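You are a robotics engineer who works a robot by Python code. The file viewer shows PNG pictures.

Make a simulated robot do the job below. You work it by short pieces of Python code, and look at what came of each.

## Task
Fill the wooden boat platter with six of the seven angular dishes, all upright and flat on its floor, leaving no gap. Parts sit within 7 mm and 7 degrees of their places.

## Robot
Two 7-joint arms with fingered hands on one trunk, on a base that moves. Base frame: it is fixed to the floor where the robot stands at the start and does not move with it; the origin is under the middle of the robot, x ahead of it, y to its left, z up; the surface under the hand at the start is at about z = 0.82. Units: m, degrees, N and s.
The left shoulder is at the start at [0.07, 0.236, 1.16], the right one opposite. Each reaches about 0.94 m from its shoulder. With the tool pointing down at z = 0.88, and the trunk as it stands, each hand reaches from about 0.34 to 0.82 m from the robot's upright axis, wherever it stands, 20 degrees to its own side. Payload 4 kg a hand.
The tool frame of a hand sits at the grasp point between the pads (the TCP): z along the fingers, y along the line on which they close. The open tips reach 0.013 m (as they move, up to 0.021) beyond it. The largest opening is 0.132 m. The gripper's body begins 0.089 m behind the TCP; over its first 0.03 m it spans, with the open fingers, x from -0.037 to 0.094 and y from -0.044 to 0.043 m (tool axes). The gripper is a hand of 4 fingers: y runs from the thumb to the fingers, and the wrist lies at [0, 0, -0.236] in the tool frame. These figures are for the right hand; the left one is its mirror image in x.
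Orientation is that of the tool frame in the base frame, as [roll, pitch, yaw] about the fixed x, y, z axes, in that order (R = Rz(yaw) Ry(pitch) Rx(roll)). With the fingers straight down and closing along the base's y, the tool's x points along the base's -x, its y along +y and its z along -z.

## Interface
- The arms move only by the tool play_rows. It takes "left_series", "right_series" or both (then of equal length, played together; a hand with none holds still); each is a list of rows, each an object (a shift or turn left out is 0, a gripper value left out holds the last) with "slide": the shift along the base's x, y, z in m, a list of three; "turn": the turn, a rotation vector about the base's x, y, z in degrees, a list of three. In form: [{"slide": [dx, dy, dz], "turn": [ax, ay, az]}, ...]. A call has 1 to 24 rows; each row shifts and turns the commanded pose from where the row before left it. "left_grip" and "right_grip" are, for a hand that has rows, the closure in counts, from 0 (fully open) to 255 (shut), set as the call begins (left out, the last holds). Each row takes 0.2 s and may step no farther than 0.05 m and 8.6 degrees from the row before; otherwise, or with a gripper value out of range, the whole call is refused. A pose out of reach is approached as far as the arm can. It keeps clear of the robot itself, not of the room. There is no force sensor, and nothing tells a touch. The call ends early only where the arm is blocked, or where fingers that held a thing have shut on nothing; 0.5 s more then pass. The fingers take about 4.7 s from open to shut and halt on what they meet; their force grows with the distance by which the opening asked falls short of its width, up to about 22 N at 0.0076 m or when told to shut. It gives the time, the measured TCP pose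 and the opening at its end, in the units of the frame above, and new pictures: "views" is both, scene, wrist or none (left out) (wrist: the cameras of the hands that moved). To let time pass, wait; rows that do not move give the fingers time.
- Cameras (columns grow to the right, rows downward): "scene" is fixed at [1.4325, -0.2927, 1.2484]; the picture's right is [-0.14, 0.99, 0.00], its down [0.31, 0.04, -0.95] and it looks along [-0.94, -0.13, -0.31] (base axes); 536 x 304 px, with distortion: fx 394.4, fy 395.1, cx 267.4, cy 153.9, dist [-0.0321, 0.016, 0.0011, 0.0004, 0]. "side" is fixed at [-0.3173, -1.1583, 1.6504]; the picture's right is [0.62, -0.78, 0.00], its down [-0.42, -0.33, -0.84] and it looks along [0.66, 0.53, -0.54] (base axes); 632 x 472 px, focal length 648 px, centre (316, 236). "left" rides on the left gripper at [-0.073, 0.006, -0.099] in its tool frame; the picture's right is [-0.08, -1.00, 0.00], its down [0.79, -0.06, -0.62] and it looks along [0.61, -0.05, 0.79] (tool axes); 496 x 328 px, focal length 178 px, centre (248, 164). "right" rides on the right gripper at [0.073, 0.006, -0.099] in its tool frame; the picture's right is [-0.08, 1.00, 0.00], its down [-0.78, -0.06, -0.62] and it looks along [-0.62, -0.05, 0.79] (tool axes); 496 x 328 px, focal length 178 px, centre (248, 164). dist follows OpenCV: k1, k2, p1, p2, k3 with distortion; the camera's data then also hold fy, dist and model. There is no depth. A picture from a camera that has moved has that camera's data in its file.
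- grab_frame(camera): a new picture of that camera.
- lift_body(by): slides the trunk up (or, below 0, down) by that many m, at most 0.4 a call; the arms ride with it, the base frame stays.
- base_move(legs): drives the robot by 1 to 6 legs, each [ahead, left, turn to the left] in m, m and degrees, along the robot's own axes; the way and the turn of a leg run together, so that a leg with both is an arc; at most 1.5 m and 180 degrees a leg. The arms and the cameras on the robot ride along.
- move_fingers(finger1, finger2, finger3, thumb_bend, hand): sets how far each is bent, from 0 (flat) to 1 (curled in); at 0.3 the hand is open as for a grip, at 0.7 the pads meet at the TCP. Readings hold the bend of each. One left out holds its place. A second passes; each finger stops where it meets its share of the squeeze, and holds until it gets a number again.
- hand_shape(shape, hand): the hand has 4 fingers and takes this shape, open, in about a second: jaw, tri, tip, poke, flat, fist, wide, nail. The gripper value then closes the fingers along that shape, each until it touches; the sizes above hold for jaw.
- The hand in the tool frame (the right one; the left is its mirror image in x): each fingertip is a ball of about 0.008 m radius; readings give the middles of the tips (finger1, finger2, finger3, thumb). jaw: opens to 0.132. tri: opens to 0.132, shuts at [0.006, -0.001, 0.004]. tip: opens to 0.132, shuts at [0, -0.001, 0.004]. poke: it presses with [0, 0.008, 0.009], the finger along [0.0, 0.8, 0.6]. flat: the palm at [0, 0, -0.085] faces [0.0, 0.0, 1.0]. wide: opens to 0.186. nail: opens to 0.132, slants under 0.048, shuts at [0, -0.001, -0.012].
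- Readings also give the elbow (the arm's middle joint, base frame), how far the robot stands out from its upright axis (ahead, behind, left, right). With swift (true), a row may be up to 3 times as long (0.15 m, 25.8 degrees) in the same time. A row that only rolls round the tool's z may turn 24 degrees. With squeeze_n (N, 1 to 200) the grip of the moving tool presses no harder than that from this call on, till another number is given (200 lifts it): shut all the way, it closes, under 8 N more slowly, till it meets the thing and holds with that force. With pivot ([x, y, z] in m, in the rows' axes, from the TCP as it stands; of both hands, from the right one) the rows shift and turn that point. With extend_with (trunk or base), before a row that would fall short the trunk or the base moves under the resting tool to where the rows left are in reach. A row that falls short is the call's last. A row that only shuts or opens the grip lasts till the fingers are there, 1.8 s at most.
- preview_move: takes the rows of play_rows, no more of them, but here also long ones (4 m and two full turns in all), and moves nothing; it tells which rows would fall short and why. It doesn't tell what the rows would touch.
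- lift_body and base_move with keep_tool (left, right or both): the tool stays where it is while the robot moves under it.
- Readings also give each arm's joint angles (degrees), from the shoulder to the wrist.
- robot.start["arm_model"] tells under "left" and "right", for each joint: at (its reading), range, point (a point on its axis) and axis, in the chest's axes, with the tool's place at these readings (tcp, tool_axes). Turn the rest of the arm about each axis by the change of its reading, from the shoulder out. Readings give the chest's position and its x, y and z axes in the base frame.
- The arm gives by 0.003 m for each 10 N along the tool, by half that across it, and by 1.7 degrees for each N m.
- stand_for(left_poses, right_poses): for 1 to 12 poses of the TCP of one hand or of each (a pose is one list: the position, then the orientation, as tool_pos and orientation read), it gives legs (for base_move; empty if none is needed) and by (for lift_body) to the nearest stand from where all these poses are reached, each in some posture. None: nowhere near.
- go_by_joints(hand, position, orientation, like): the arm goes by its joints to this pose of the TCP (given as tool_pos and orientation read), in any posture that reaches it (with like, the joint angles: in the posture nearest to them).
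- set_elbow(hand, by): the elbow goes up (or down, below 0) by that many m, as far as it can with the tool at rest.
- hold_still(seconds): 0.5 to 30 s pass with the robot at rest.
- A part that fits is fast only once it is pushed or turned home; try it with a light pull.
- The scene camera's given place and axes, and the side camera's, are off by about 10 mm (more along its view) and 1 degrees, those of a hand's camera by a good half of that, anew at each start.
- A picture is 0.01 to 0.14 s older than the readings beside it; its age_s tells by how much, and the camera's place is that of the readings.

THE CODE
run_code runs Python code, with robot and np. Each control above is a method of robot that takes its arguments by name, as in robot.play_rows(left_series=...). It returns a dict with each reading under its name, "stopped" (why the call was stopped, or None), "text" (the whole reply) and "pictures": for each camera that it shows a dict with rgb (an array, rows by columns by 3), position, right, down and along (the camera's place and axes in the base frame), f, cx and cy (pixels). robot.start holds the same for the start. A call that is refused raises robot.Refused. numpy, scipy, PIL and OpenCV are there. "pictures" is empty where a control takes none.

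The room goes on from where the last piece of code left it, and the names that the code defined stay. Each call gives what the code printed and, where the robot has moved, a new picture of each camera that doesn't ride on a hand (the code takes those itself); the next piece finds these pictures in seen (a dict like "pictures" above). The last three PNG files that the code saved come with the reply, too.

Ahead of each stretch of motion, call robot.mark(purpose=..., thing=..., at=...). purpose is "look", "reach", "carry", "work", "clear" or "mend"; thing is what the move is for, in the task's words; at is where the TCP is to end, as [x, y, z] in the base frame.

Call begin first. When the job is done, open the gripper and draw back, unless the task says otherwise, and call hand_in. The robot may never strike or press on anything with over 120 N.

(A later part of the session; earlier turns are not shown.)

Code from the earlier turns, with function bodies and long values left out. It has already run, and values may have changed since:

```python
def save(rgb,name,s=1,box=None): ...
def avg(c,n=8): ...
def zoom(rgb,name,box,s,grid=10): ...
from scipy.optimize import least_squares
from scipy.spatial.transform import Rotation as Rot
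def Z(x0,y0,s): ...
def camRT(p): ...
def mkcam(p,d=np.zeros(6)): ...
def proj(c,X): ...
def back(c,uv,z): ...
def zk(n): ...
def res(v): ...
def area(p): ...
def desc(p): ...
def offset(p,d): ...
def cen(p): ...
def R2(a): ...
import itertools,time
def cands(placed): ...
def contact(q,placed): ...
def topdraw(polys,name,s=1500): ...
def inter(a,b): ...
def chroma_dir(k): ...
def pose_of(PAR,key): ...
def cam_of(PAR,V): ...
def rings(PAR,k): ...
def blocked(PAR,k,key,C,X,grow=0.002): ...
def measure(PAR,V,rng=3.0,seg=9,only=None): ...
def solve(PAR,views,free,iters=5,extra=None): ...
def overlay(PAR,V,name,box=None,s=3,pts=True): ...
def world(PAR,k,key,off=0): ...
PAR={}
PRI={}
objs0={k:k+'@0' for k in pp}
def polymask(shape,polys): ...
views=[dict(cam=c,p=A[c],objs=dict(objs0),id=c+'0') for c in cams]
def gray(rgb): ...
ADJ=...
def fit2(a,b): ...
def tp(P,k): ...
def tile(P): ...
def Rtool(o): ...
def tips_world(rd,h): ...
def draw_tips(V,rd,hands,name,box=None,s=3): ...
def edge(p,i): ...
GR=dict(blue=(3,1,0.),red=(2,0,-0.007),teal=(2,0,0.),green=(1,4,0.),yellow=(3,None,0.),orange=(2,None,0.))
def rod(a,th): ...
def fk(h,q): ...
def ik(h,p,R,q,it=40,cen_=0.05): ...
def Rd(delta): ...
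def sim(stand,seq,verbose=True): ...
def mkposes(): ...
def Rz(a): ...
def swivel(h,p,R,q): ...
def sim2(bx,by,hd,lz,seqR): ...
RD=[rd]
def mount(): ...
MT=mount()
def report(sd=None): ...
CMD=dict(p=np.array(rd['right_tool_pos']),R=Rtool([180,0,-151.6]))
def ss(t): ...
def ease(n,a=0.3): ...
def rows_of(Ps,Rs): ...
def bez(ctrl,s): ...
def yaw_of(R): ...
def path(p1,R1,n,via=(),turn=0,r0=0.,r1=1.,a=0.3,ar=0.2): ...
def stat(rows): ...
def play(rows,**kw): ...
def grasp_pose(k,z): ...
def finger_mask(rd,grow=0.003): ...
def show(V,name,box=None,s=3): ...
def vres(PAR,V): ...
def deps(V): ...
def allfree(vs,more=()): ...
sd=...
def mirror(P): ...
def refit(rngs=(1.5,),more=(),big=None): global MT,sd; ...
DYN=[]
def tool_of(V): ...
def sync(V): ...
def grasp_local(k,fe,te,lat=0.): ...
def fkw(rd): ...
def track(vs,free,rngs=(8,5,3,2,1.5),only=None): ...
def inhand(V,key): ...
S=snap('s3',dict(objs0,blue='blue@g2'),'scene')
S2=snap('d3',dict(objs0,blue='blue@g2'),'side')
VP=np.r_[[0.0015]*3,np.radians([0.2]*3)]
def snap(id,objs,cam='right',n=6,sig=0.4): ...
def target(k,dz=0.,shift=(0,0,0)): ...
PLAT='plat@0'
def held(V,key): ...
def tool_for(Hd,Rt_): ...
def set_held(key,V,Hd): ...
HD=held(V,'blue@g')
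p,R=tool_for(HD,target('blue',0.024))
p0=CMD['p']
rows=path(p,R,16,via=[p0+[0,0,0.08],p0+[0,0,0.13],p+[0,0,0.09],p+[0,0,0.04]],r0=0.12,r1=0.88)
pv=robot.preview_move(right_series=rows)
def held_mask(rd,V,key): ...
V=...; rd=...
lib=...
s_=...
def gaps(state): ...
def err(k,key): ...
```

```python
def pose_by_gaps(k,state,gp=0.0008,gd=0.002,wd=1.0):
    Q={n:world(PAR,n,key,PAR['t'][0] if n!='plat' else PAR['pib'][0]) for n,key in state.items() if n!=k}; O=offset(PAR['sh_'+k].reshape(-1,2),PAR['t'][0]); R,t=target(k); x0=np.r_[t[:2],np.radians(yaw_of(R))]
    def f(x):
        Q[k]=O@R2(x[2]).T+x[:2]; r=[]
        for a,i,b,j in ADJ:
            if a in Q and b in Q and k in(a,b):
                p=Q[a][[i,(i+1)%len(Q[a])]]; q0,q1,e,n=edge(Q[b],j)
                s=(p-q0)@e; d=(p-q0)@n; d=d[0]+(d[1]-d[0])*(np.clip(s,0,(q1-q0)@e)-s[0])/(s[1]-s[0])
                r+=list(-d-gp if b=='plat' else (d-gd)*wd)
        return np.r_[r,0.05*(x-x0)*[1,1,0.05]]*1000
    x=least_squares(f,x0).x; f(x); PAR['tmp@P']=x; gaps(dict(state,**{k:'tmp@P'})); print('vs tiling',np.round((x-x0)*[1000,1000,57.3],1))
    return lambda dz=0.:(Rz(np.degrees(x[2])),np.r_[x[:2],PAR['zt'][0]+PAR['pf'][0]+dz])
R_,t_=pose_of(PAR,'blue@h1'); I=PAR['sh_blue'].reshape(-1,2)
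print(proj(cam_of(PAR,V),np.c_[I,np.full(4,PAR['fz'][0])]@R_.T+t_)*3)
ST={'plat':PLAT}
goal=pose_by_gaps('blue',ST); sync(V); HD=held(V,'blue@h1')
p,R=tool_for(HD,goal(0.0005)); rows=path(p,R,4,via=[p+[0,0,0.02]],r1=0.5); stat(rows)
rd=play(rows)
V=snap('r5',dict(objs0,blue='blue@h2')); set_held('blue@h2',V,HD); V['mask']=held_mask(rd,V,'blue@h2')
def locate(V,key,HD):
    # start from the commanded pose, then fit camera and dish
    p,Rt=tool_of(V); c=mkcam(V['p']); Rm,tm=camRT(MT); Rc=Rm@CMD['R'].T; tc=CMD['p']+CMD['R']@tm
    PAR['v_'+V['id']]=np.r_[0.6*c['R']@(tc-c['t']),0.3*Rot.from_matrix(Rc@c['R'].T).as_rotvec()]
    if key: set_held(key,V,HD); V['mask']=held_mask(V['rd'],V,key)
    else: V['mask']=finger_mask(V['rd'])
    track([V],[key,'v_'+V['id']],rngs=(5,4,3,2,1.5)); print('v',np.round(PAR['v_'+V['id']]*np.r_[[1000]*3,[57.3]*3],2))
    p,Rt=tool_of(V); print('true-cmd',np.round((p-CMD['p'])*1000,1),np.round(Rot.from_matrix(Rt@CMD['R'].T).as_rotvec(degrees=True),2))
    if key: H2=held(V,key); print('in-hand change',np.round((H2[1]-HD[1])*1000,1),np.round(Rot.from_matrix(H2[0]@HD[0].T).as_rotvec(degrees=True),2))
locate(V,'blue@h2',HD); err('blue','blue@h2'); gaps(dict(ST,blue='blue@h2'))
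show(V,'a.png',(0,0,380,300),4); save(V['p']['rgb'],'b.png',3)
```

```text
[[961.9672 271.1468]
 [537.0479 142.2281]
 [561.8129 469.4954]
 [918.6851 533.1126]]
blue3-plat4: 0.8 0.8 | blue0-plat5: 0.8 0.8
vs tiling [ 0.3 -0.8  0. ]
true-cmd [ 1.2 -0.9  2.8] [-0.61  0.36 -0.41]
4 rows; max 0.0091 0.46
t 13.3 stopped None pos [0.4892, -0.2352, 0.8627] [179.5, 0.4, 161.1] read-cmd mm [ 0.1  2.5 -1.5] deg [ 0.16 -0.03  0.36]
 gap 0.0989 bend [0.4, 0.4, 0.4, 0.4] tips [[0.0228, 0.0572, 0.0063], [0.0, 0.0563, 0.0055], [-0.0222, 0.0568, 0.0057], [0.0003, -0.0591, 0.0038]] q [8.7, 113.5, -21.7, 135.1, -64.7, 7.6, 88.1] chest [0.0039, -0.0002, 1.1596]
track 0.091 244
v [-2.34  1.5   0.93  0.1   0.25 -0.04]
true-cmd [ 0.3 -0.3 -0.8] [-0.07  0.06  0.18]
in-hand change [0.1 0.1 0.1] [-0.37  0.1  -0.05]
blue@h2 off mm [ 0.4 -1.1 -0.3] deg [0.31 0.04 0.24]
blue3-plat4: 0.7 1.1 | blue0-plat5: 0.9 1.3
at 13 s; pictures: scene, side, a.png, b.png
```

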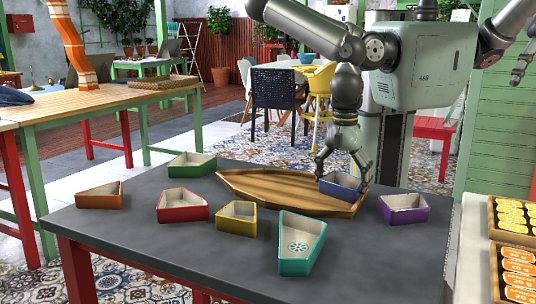

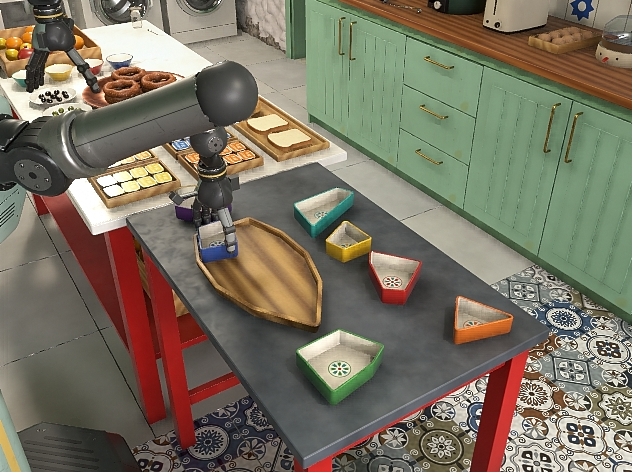

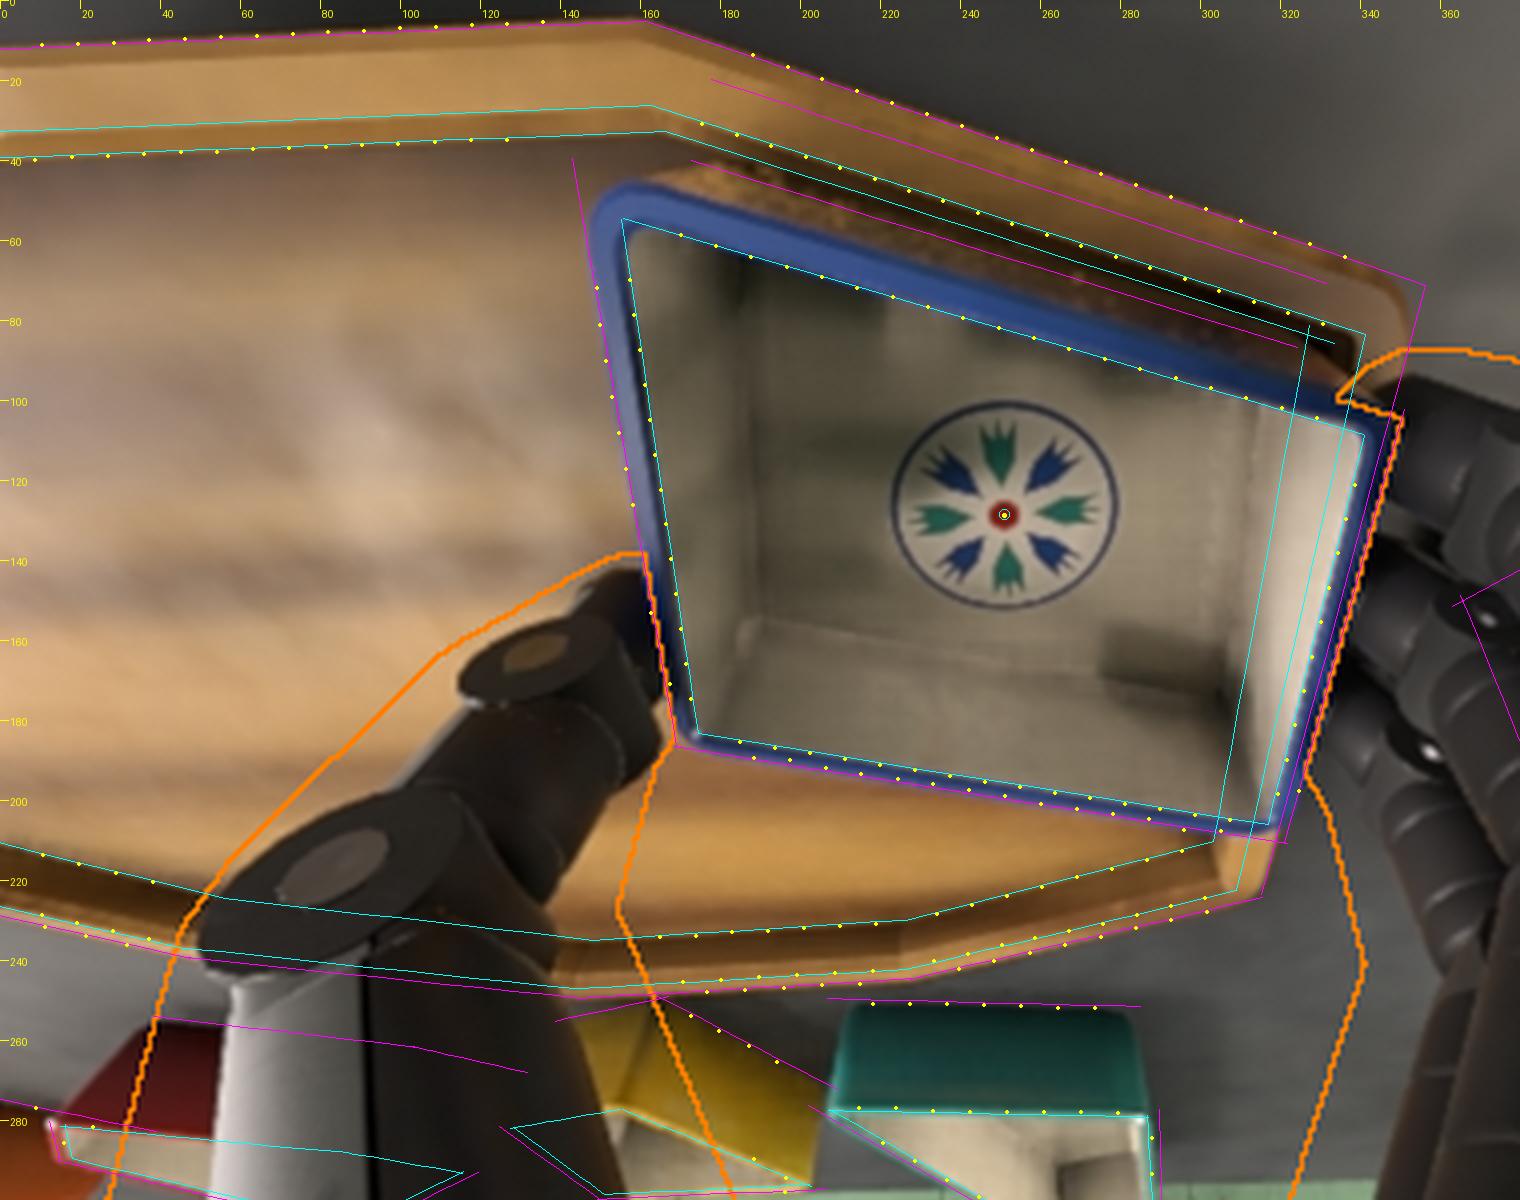

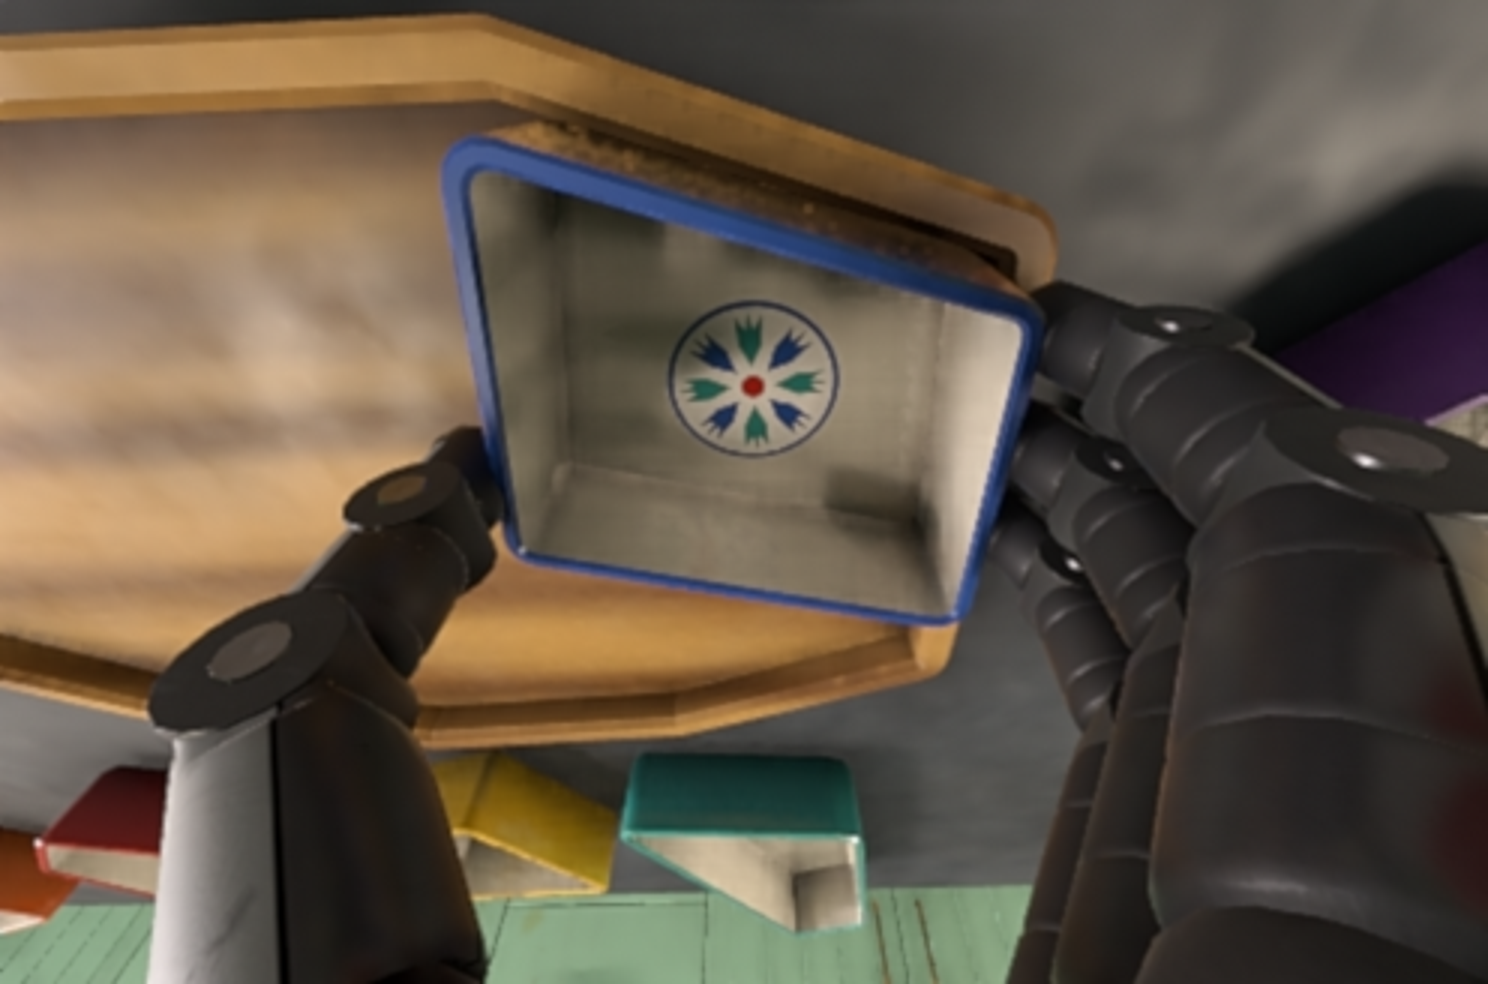

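```python
def centred(k,fe,te,sh=0.):
    info=grasp_local(k,fe,te,0.)[3]; return (fe,te,(info[1]-info[0])/2+sh)
sync(V); views.append(V); DYN.append('blue@h2')
GR['red']=centred('red',0,2,-0.0005); print(GR['red'],grasp_local('red',*GR['red']))
p,R,w=grasp_pose('red',0.905); p0=CMD['p']
rows=path(p,R,22,via=[p0+[0,0,0.08],p0+[0,0,0.12],p+[0,0,0.06],p+[0,0,0.03]],turn=140,r0=0.1,r1=1,ar=0.15); stat(rows)
pv=robot.preview_move(right_series=rows+[dict(slide=[0,0,-0.055])]); print(pv['text'])
OBJ=dict(objs0)
def release(k,V,key,grip):
    robot.mark(purpose='clear',thing=k+' angular dish',at=[float(x) for x in CMD['p']])
    rd=play([dict(slide=[0,0,0])],right_grip=grip)
    PAR[k+'@P']=PAR[key][:3].copy(); OBJ[k]=k+'@P'; ST[k]=k+'@P'
    W=snap('rel_'+k,OBJ); c0=mkcam(V['p'],PAR['v_'+V['id']]); c=mkcam(W['p'])
    PAR['v_'+W['id']]=np.r_[c['R']@(c0['t']-c['t']),Rot.from_matrix(c0['R']@c['R'].T).as_rotvec()]; W['mask']=held_mask(rd,W,k+'@P')
    track([W],[k+'@P','v_'+W['id']],rngs=(4,3,2,1.5)); err(k,k+'@P'); gaps(ST); views.append(W); DYN.append(k+'@P'); sync(W); return W
if pv['text'].startswith('every row'):
    W=release('blue',V,'blue@h2',38); show(W,'a.png')
    robot.mark(purpose='reach',thing='red angular dish',at=[float(p[0]),float(p[1]),0.851])
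    rd=play(rows,right_grip=0)
    V=snap('r6',OBJ); locate(V,None,None); show(V,'b.png')
```

```text
true-cmd [ 0.3 -0.3 -0.8] [-0.07  0.06  0.18]
(0, 2, np.float64(0.0030317569439674654)) (array([-0.0038, -0.0054]), np.float64(-149.10813151986952), np.float64(0.12005901442323252), (np.float64(0.02314598614457637), np.float64(0.024145986144576366), np.float64(0.05893648873838157), np.float64(0.058233645667198186)))
22 rows; max 0.0305 8.23
every row is in reach
right fingertips at the last pose, as now bent (base frame): [[0.581, -0.662, 0.844], [0.569, -0.642, 0.845], [0.557, -0.622, 0.845], [0.669, -0.582, 0.845]]
t 14.7 stopped None pos [0.4897, -0.2356, 0.8626] [179.4, 0.4, 161.1] read-cmd mm [ 0.3  2.4 -0.8] deg [ 0.32 -0.13  0.17]
 gap 0.112 bend [0.37, 0.36, 0.36, 0.36] tips [[0.0226, 0.0636, 0.0058], [0.0, 0.0632, 0.0053], [-0.0238, 0.0625, 0.0063], [0.0003, -0.0662, 0.0043]] q [8.8, 113.5, -21.8, 135.0, -64.6, 7.6, 88.0] chest [0.0037, -0.0001, 1.1596]
track 0.113 233
blue@P off mm [ 0.7 -1.5  0. ] deg [0.   0.   0.33]
blue3-plat4: 0.9 1.4 | blue0-plat5: 1.3 1.9
true-cmd [ 0.4 -0.5  0.4] [0.13 0.08 0.09]
t 19.5 stopped None pos [0.6168, -0.6137, 0.9052] [179.3, 0.5, -59.2] read-cmd mm [-3.1  2.3 -0.2] deg [ 0.22  0.84 -0.18]
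 gap 0.1317 bend [0.3, 0.3, 0.3, 0.27] tips [[0.0226, 0.074, 0.0051], [0.0003, 0.0736, 0.0047], [-0.0231, 0.0735, 0.0051], [-0.0005, -0.0753, 0.0035]] q [-17.7, 122.5, -52.4, 64.8, -26.4, 54.6, -94.5] chest [0.0034, -0.0009, 1.1587]
track 0.173 149
v [ 4.78  0.73 -0.53  0.14  0.12  0.08]
true-cmd [-5.   1.  -1.2] [ 0.38  0.81 -0.11]
at 20 s; pictures: scene, side, a.png, b.png
```

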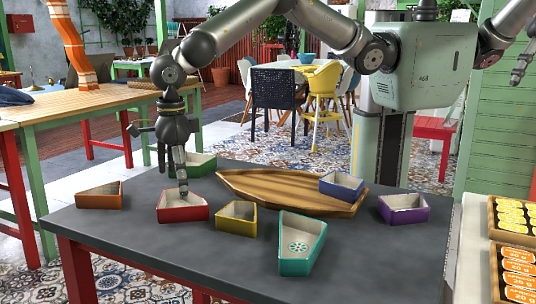

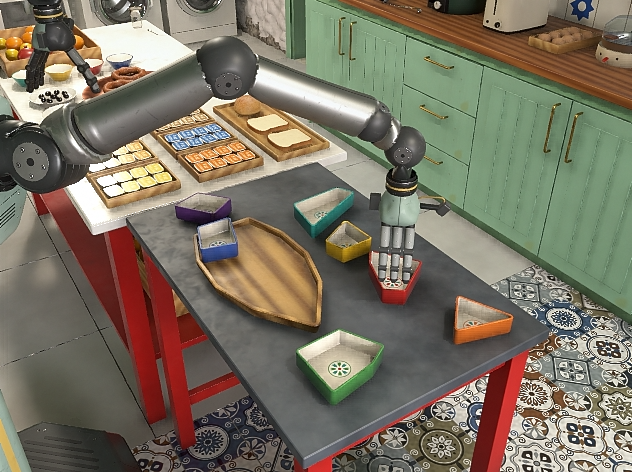

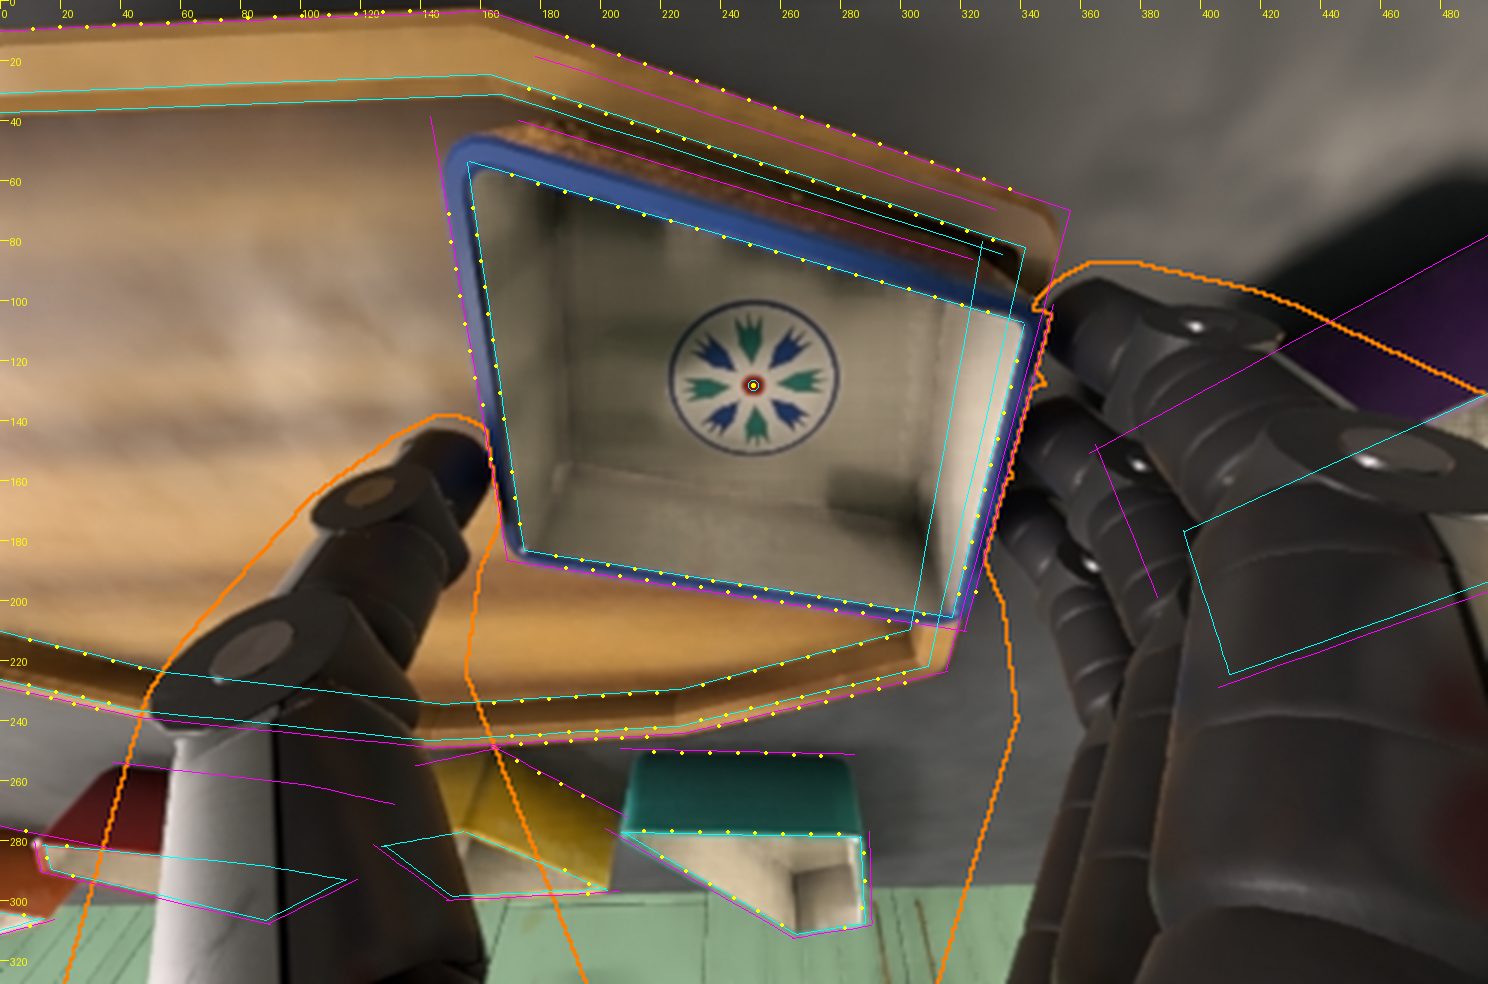

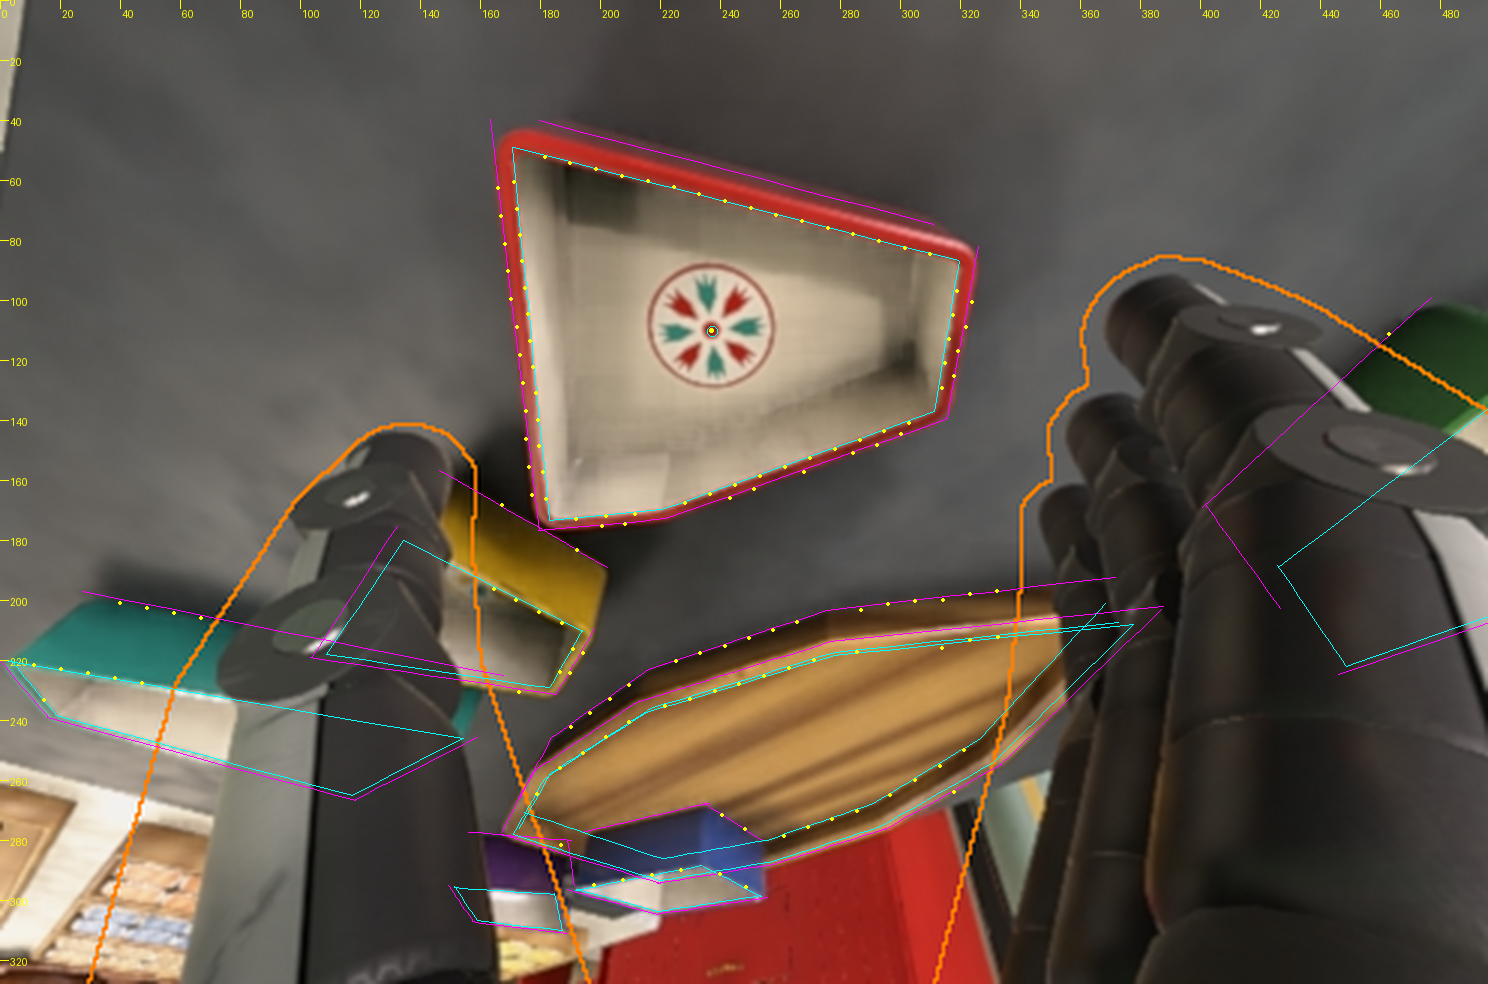

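```python
views.append(V); t=time.time(); refit((2,1.5),big=[V]); report(); print(time.time()-t); gaps(ST)
GR['red']=centred('red',0,2,-0.0005); print(grasp_local('red',*GR['red']))
sync(V); top=PAR['zt'][0]+PAR['H'][0]
p,R,w=grasp_pose('red',top-0.0065); print(p,w)
rows=path(p,R,5,via=[p+[0,0,0.04]],r1=0.6); stat(rows)
rd=play(rows)
V=snap('r7',OBJ); locate(V,None,None); print('in tool',CMD['R'].T@(tool_of(V)[0]-p)); show(V,'a.png')
```

```text
0.0863557672338314 1861
{'H': 37.61, 'fz': 5.44, 'hw': 0.63, 'pH': 24.58, 'pc': 2.14, 'pf': 10.35, 'ph': 3.78, 'pib': -2.66, 'pt': 7.8, 'ptb': 2.83, 'rb': 2.49, 'ro': 1.68, 't': 4.24, 'tb': 2.15, 'zt': 819.44, 'gd': 9.23, 'gp': 6.98}
cam_right [-0.0009  0.0033  0.0133] [-0.6005  0.3306  0.3737]
r4 [-0.8  1.5  0.1] [-0.    0.16  0.01] 250 0.21
r5 [-2.   0.7  0.6] [ 0.08  0.14 -0.01] 245 0.18
rel_blue [-2.   0.6  0.5] [ 0.07  0.11 -0.  ] 234 0.16
r6 [ 3.5  0.9 -0.7] [0.01 0.08 0.06] 150 0.24
14.982574701309204
blue3-plat4: 0.8 1.3 | blue0-plat5: 1.3 1.7
(array([-0.0032, -0.0046]), np.float64(-149.27399404168006), np.float64(0.1207173117609707), (np.float64(0.02301481857077965), np.float64(0.024014818570779653), np.float64(0.05898882288584152), np.float64(0.058292743217184084)))
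true-cmd [-4.   1.4 -1. ] [ 0.26  0.82 -0.12]
[ 0.6201 -0.6147  0.8505] 0.1207173117609707
5 rows; max 0.0148 0.32
t 21.0 stopped None pos [0.6224, -0.6139, 0.851] [180.0, -0.3, -59.1] read-cmd mm [2.3 0.8 0.5] deg [-0.26 -0.15  0.17]
 gap 0.1317 bend [0.3, 0.3, 0.3, 0.27] tips [[0.0226, 0.074, 0.0051], [0.0003, 0.0736, 0.0047], [-0.0231, 0.0735, 0.0051], [-0.0005, -0.0753, 0.0035]] q [-21.4, 117.4, -49.0, 63.8, -24.5, 49.5, -93.3] chest [0.0034, -0.0008, 1.1587]
track 0.09 118
v [ 2.42  0.43 -0.69  0.1  -0.07  0.09]
true-cmd [-0.1 -0.8  0.7] [-0.2   0.02  0.17]
in tool [ 0.0006  0.0005 -0.0007]
at 21 s; pictures: scene, side, a.png
```

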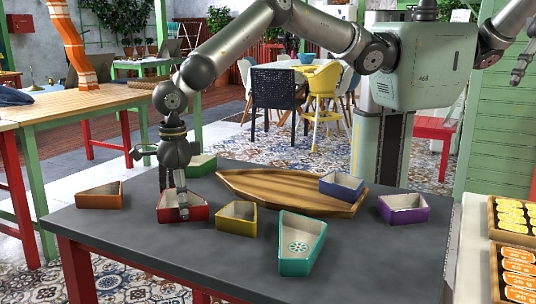

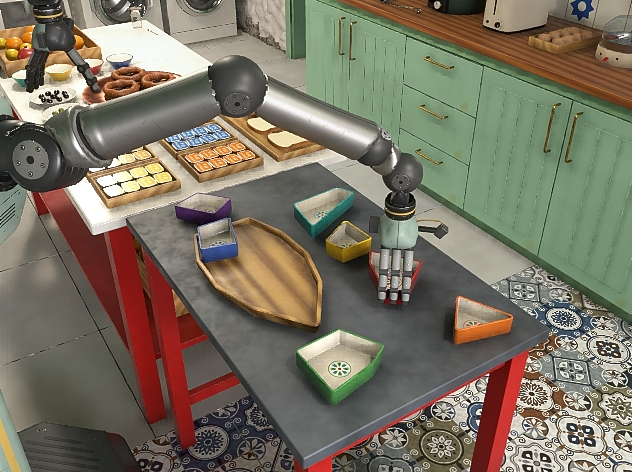

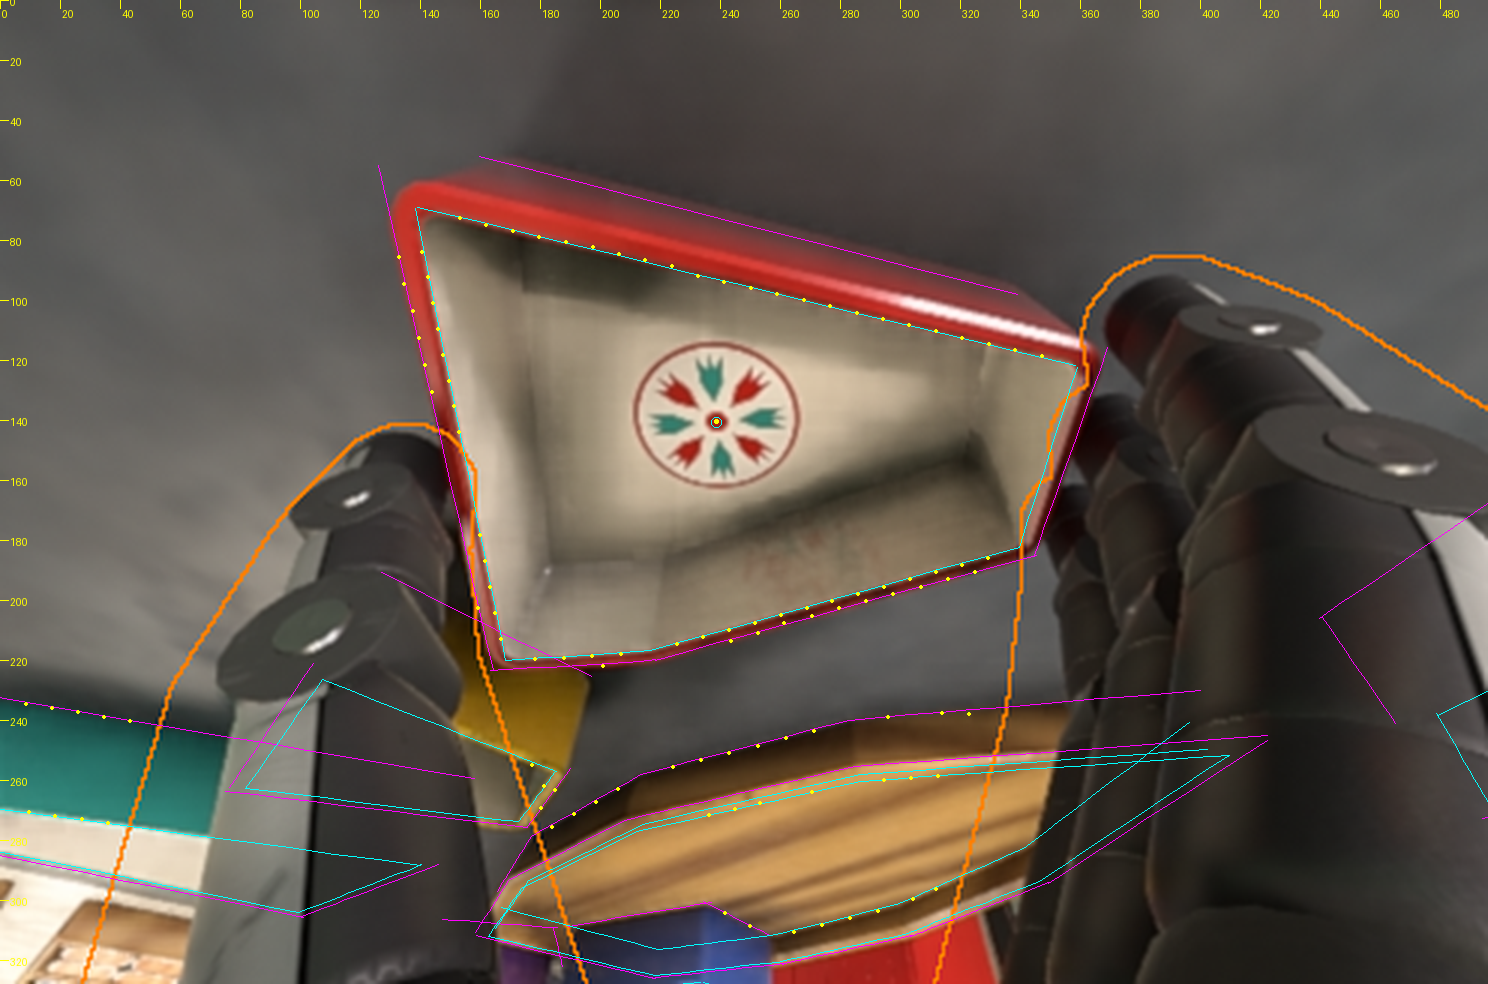

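```python
views.append(V); sync(V)
def grip(k,V,counts,sq=12):
    rd=play([dict(slide=[0,0,0])],right_grip=counts,squeeze_n=sq)
    key=k+'@g'; OBJ[k]=key; W=snap('g_'+k,OBJ); locate(W,key,held(V,k+'@0'))
    print('moved',np.round((PAR[key]-np.r_[PAR[k+'@0'],PAR['zt'],0,0])*[1e3,1e3,57.3,1e3,57.3,57.3],1),inhand(W,key)[0]); return W
V=grip('red',V,43); show(V,'a.png'); zoom(avg('side',4)['rgb'],'b.png',(340,210,460,320),8)
```

```text
true-cmd [-0.1 -0.8  0.7] [-0.2   0.02  0.17]
t 22.3 stopped None pos [0.6224, -0.6136, 0.8505] [-180.0, -0.3, -59.2] read-cmd mm [ 2.4  1.9 -0.7] deg [-0.06 -0.17 -0.1 ]
 gap 0.1171 bend [0.35, 0.34, 0.35, 0.34] tips [[0.0235, 0.0648, 0.0053], [0.0005, 0.0671, 0.0044], [-0.0235, 0.0654, 0.005], [0.0002, -0.0671, 0.0037]] q [-21.2, 117.3, -49.1, 63.9, -24.5, 49.4, -93.3] chest [0.0036, -0.0008, 1.1587]
track 0.139 127
v [ 2.41  0.85  0.36  0.13 -0.05  0.07]
true-cmd [-0.4  1.1 -1. ] [ 0.06 -0.05 -0.08]
in-hand change [ 1.4  0.5 -1.6] [0.92 1.69 0.44]
moved [-0.1 -0.3 -0.5  0.6 -0.9 -1.7] [-0.0026 -0.0045 -0.0075]
at 22 s; pictures: scene, side, a.png, b.png
```

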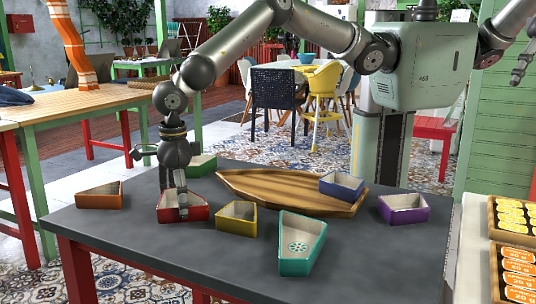

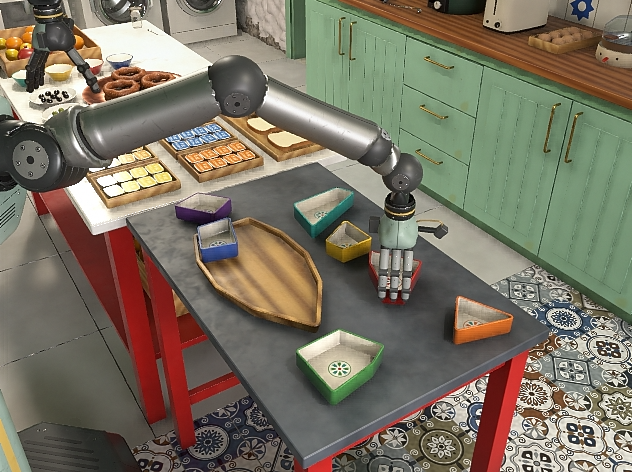

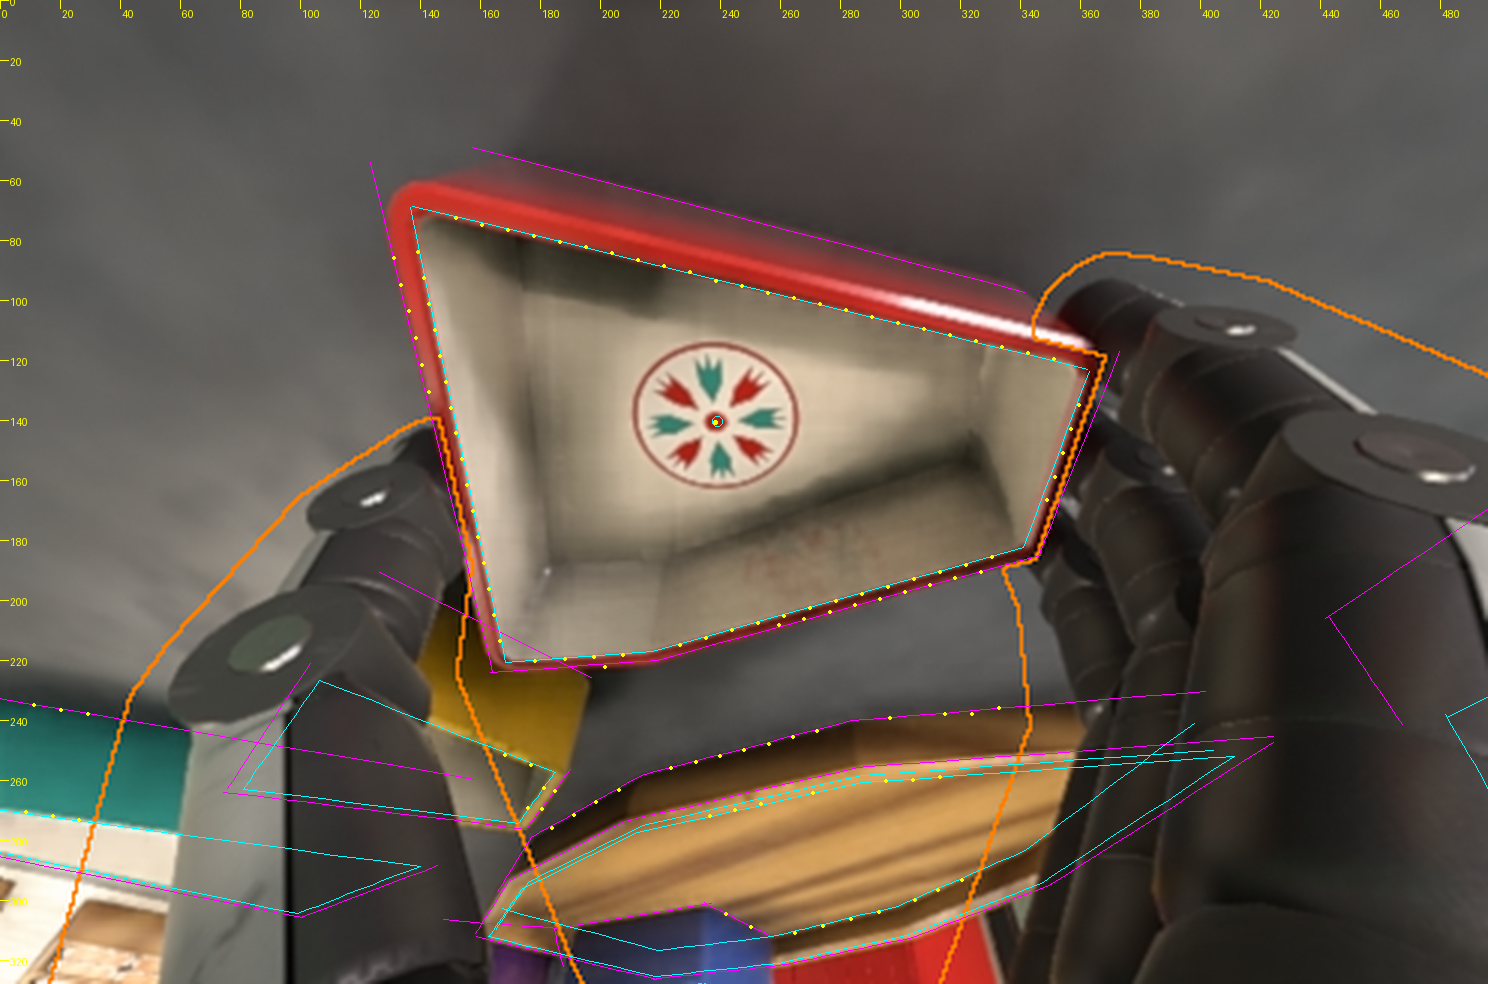

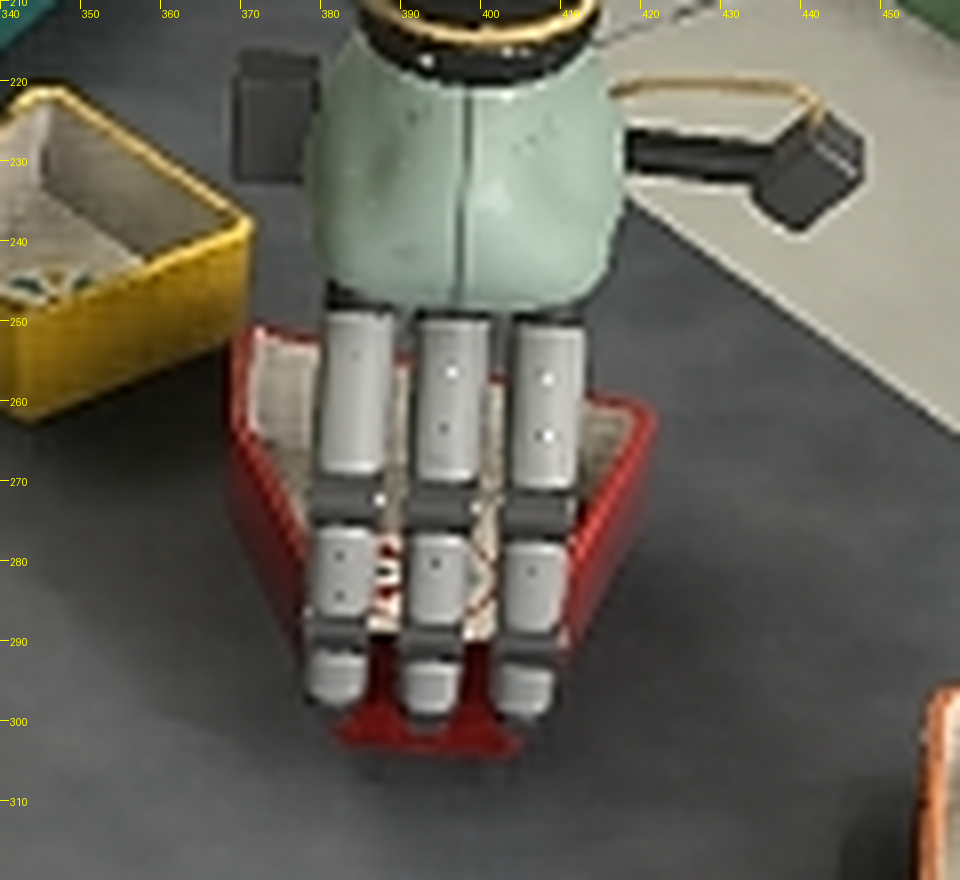

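```python
def ontable(k,W):
    key=k+'@g'; PAR[key]=PAR[k+'@0'].copy(); PRI[key]=(PAR[key].copy(),np.array([0.003,0.003,0.05])); track([W],[key,'v_'+W['id']],rngs=(3,2,1.5,1.5)); print('moved',np.round((PAR[key]-PAR[k+'@0'])*[1e3,1e3,57.3],1),inhand(W,key)[0],W['fl'])
    views.append(W); DYN.append(key)
ontable('red',V); refit((1.5,)); report(); sync(V); HD=held(V,'red@g')
goal=pose_by_gaps('red',ST,gp=0.001,gd=0.0015)
def locate(V,key,HD,stiff=True,rngs=(5,4,3,2,1.5)):
    p,Rt=tool_of(V); c=mkcam(V['p']); Rm,tm=camRT(MT); Rc=Rm@CMD['R'].T; tc=CMD['p']+CMD['R']@tm; vk='v_'+V['id']
    PAR[vk]=np.r_[0.6*c['R']@(tc-c['t']),0.3*Rot.from_matrix(Rc@c['R'].T).as_rotvec()]; ex=[]
    if key:
        set_held(key,V,HD); V['mask']=held_mask(V['rd'],V,key)
        def f(P):
            H2=held(V,key); return np.r_[(H2[1]-HD[1])/0.0003,Rot.from_matrix(H2[0]@HD[0].T).as_rotvec()/0.003]
        if stiff: ex=[(f,{key,vk,'cam_right'})]
    else: V['mask']=finger_mask(V['rd'])
    for rng in rngs:
        measure(PAR,V,rng); m,n,_=solve(PAR,[V],[key,vk],iters=5,extra=ex)
    print('fit',round(m,3),n,'v',np.round(PAR[vk]*np.r_[[1000]*3,[57.3]*3],2),V['fl'])
    p,Rt=tool_of(V); print('true-cmd',np.round((p-CMD['p'])*1000,1),np.round(Rot.from_matrix(Rt@CMD['R'].T).as_rotvec(degrees=True),2))
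    if key: H2=held(V,key); print('in-hand change',np.round((H2[1]-HD[1])*1000,1),np.round(Rot.from_matrix(H2[0]@HD[0].T).as_rotvec(degrees=True),2))
p,R=tool_for(HD,goal(0.046)); p0=CMD['p']; print(p)
rows=path(p,R,23,via=[p0+[0,0,0.09],p0+[0,0,0.13],p+[0,0,0.05],p+[0,0,0.03]],turn=-140,r0=0.13,r1=1,ar=0.15); stat(rows)
pv=robot.preview_move(right_series=rows+[dict(slide=[0,0,-0.046])]); print(pv['text'])
def clearance(k,rows,HD):
    p,R=CMD['p'].copy(),CMD['R'].copy(); O=offset(PAR['sh_'+k].reshape(-1,2),0.004+0.012); out=[]
    for r in rows:
        p=p+r['slide']; R=Rot.from_rotvec(r['turn'],degrees=True).as_matrix()@R; X=np.c_[O,np.zeros(len(O))]@(R@HD[0]).T+p+R@HD[1]
        z=[X[:,2].min()-(pose_of(PAR,key)[1][2]+PAR['pH' if n=='plat' else 'H'][0]) for n,key in OBJ.items() if n!=k and inter(X[:,:2],world(PAR,n,key,0.008))>0]
        out.append(round(min(z)*1000) if z else None)
    print('clearance',out); return min([x for x in out if x is not None])
if pv['text'].startswith('every row') and clearance('red',rows,HD)>5:
    robot.mark(purpose='carry',thing='red angular dish',at=[float(x) for x in p-[0,0,0.046]])
    rd=play(rows)
    V=snap('r8',dict(OBJ,red='red@h1')); locate(V,'red@h1',HD); err('red','red@h1'); gaps(dict(ST,red='red@h1'))
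    show(V,'a.png'); save(V['p']['rgb'],'b.png',3)
```

```text
track 0.099 122
moved [-0.1 -0.1 -0. ] [-0.0028 -0.0058 -0.0063] {'red': array([238.6071, 140.7724])}
0.0824671923288805 2100
{'H': 37.54, 'fz': 5.2, 'hw': 0.71, 'pH': 24.42, 'pc': 2.09, 'pf': 10.26, 'ph': 3.74, 'pib': -2.65, 'pt': 7.83, 'ptb': 2.89, 'rb': 2.61, 'ro': 1.69, 't': 4.14, 'tb': 2.33, 'zt': 819.3, 'gd': 9.17, 'gp': 6.92}
cam_right [-0.0007  0.0034  0.0136] [-0.5815  0.3153  0.42  ]
rel_blue [-2.1  0.5  0.6] [ 0.06  0.1  -0.02] 234 0.16
r6 [ 2.6  0.7 -0.6] [-0.01  0.1   0.04] 150 0.21
r7 [ 1.6  0.3 -0.5] [ 0.07 -0.07  0.09] 118 0.16
g_red [ 1.8  0.3 -0.5] [ 0.07 -0.01  0.02] 122 0.18
true-cmd [ 0.6  0.6 -0.6] [ 0.01 -0.1  -0.13]
red0-plat4: 1.6 1.4 | red4-plat3: 0.7 0.5 | red3-plat2: 0.3 0.2 | blue3-plat4: 0.9 1.4 | blue0-plat5: 1.4 1.8 | red1-blue2: 0.7 -0.1
vs tiling [-0.4 -1.5 -0.1]
[ 0.558  -0.2716  0.9068]
23 rows; max 0.0266 8.24
every row is in reach
right fingertips at the last pose, as now bent (base frame): [[0.559, -0.2, 0.856], [0.582, -0.206, 0.856], [0.603, -0.215, 0.856], [0.537, -0.333, 0.857]]
clearance [None, None, None, None, None, 28, 43, 53, 59, 63, 65, 66, 65, 64, 62, 59, 44, 39, 33, 25, 16, 10, 8]
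t 27.3 stopped None pos [0.5598, -0.2682, 0.9069] [-180.0, -0.5, 160.8] read-cmd mm [1.8 3.4 0.1] deg [0.08 0.29 0.09]
 gap 0.1163 bend [0.35, 0.35, 0.35, 0.34] tips [[0.0235, 0.0648, 0.0053], [-0.0003, 0.0664, 0.0053], [-0.0235, 0.0654, 0.005], [0.0002, -0.0671, 0.0037]] q [3.5, 116.2, -14.0, 118.8, -68.4, 18.5, 75.9] chest [0.0027, -0.0005, 1.1612]
fit 0.114 195 v [-0.76 -0.33  1.54  0.08  0.08 -0.01] {'teal': array([262.9654, 225.6699]), 'red': array([238.3959, 140.6642])}
true-cmd [ 3.3  0.4 -0.6] [0.08 0.26 0.13]
in-hand change [ 0.2 -0.  -0.1] [-0.06 -0.05 -0.23]
red@h1 off mm [ 2.5 -1.  45.5] deg [0.12 0.19 0.29]
red0-plat4: 0.0 0.1 | red4-plat3: -2.5 -2.1 | red3-plat2: -2.8 -2.7 | blue3-plat4: 0.9 1.4 | blue0-plat5: 1.4 1.8 | red1-blue2: 2.5 2.3
at 27 s; pictures: scene, side, a.png, b.png
```

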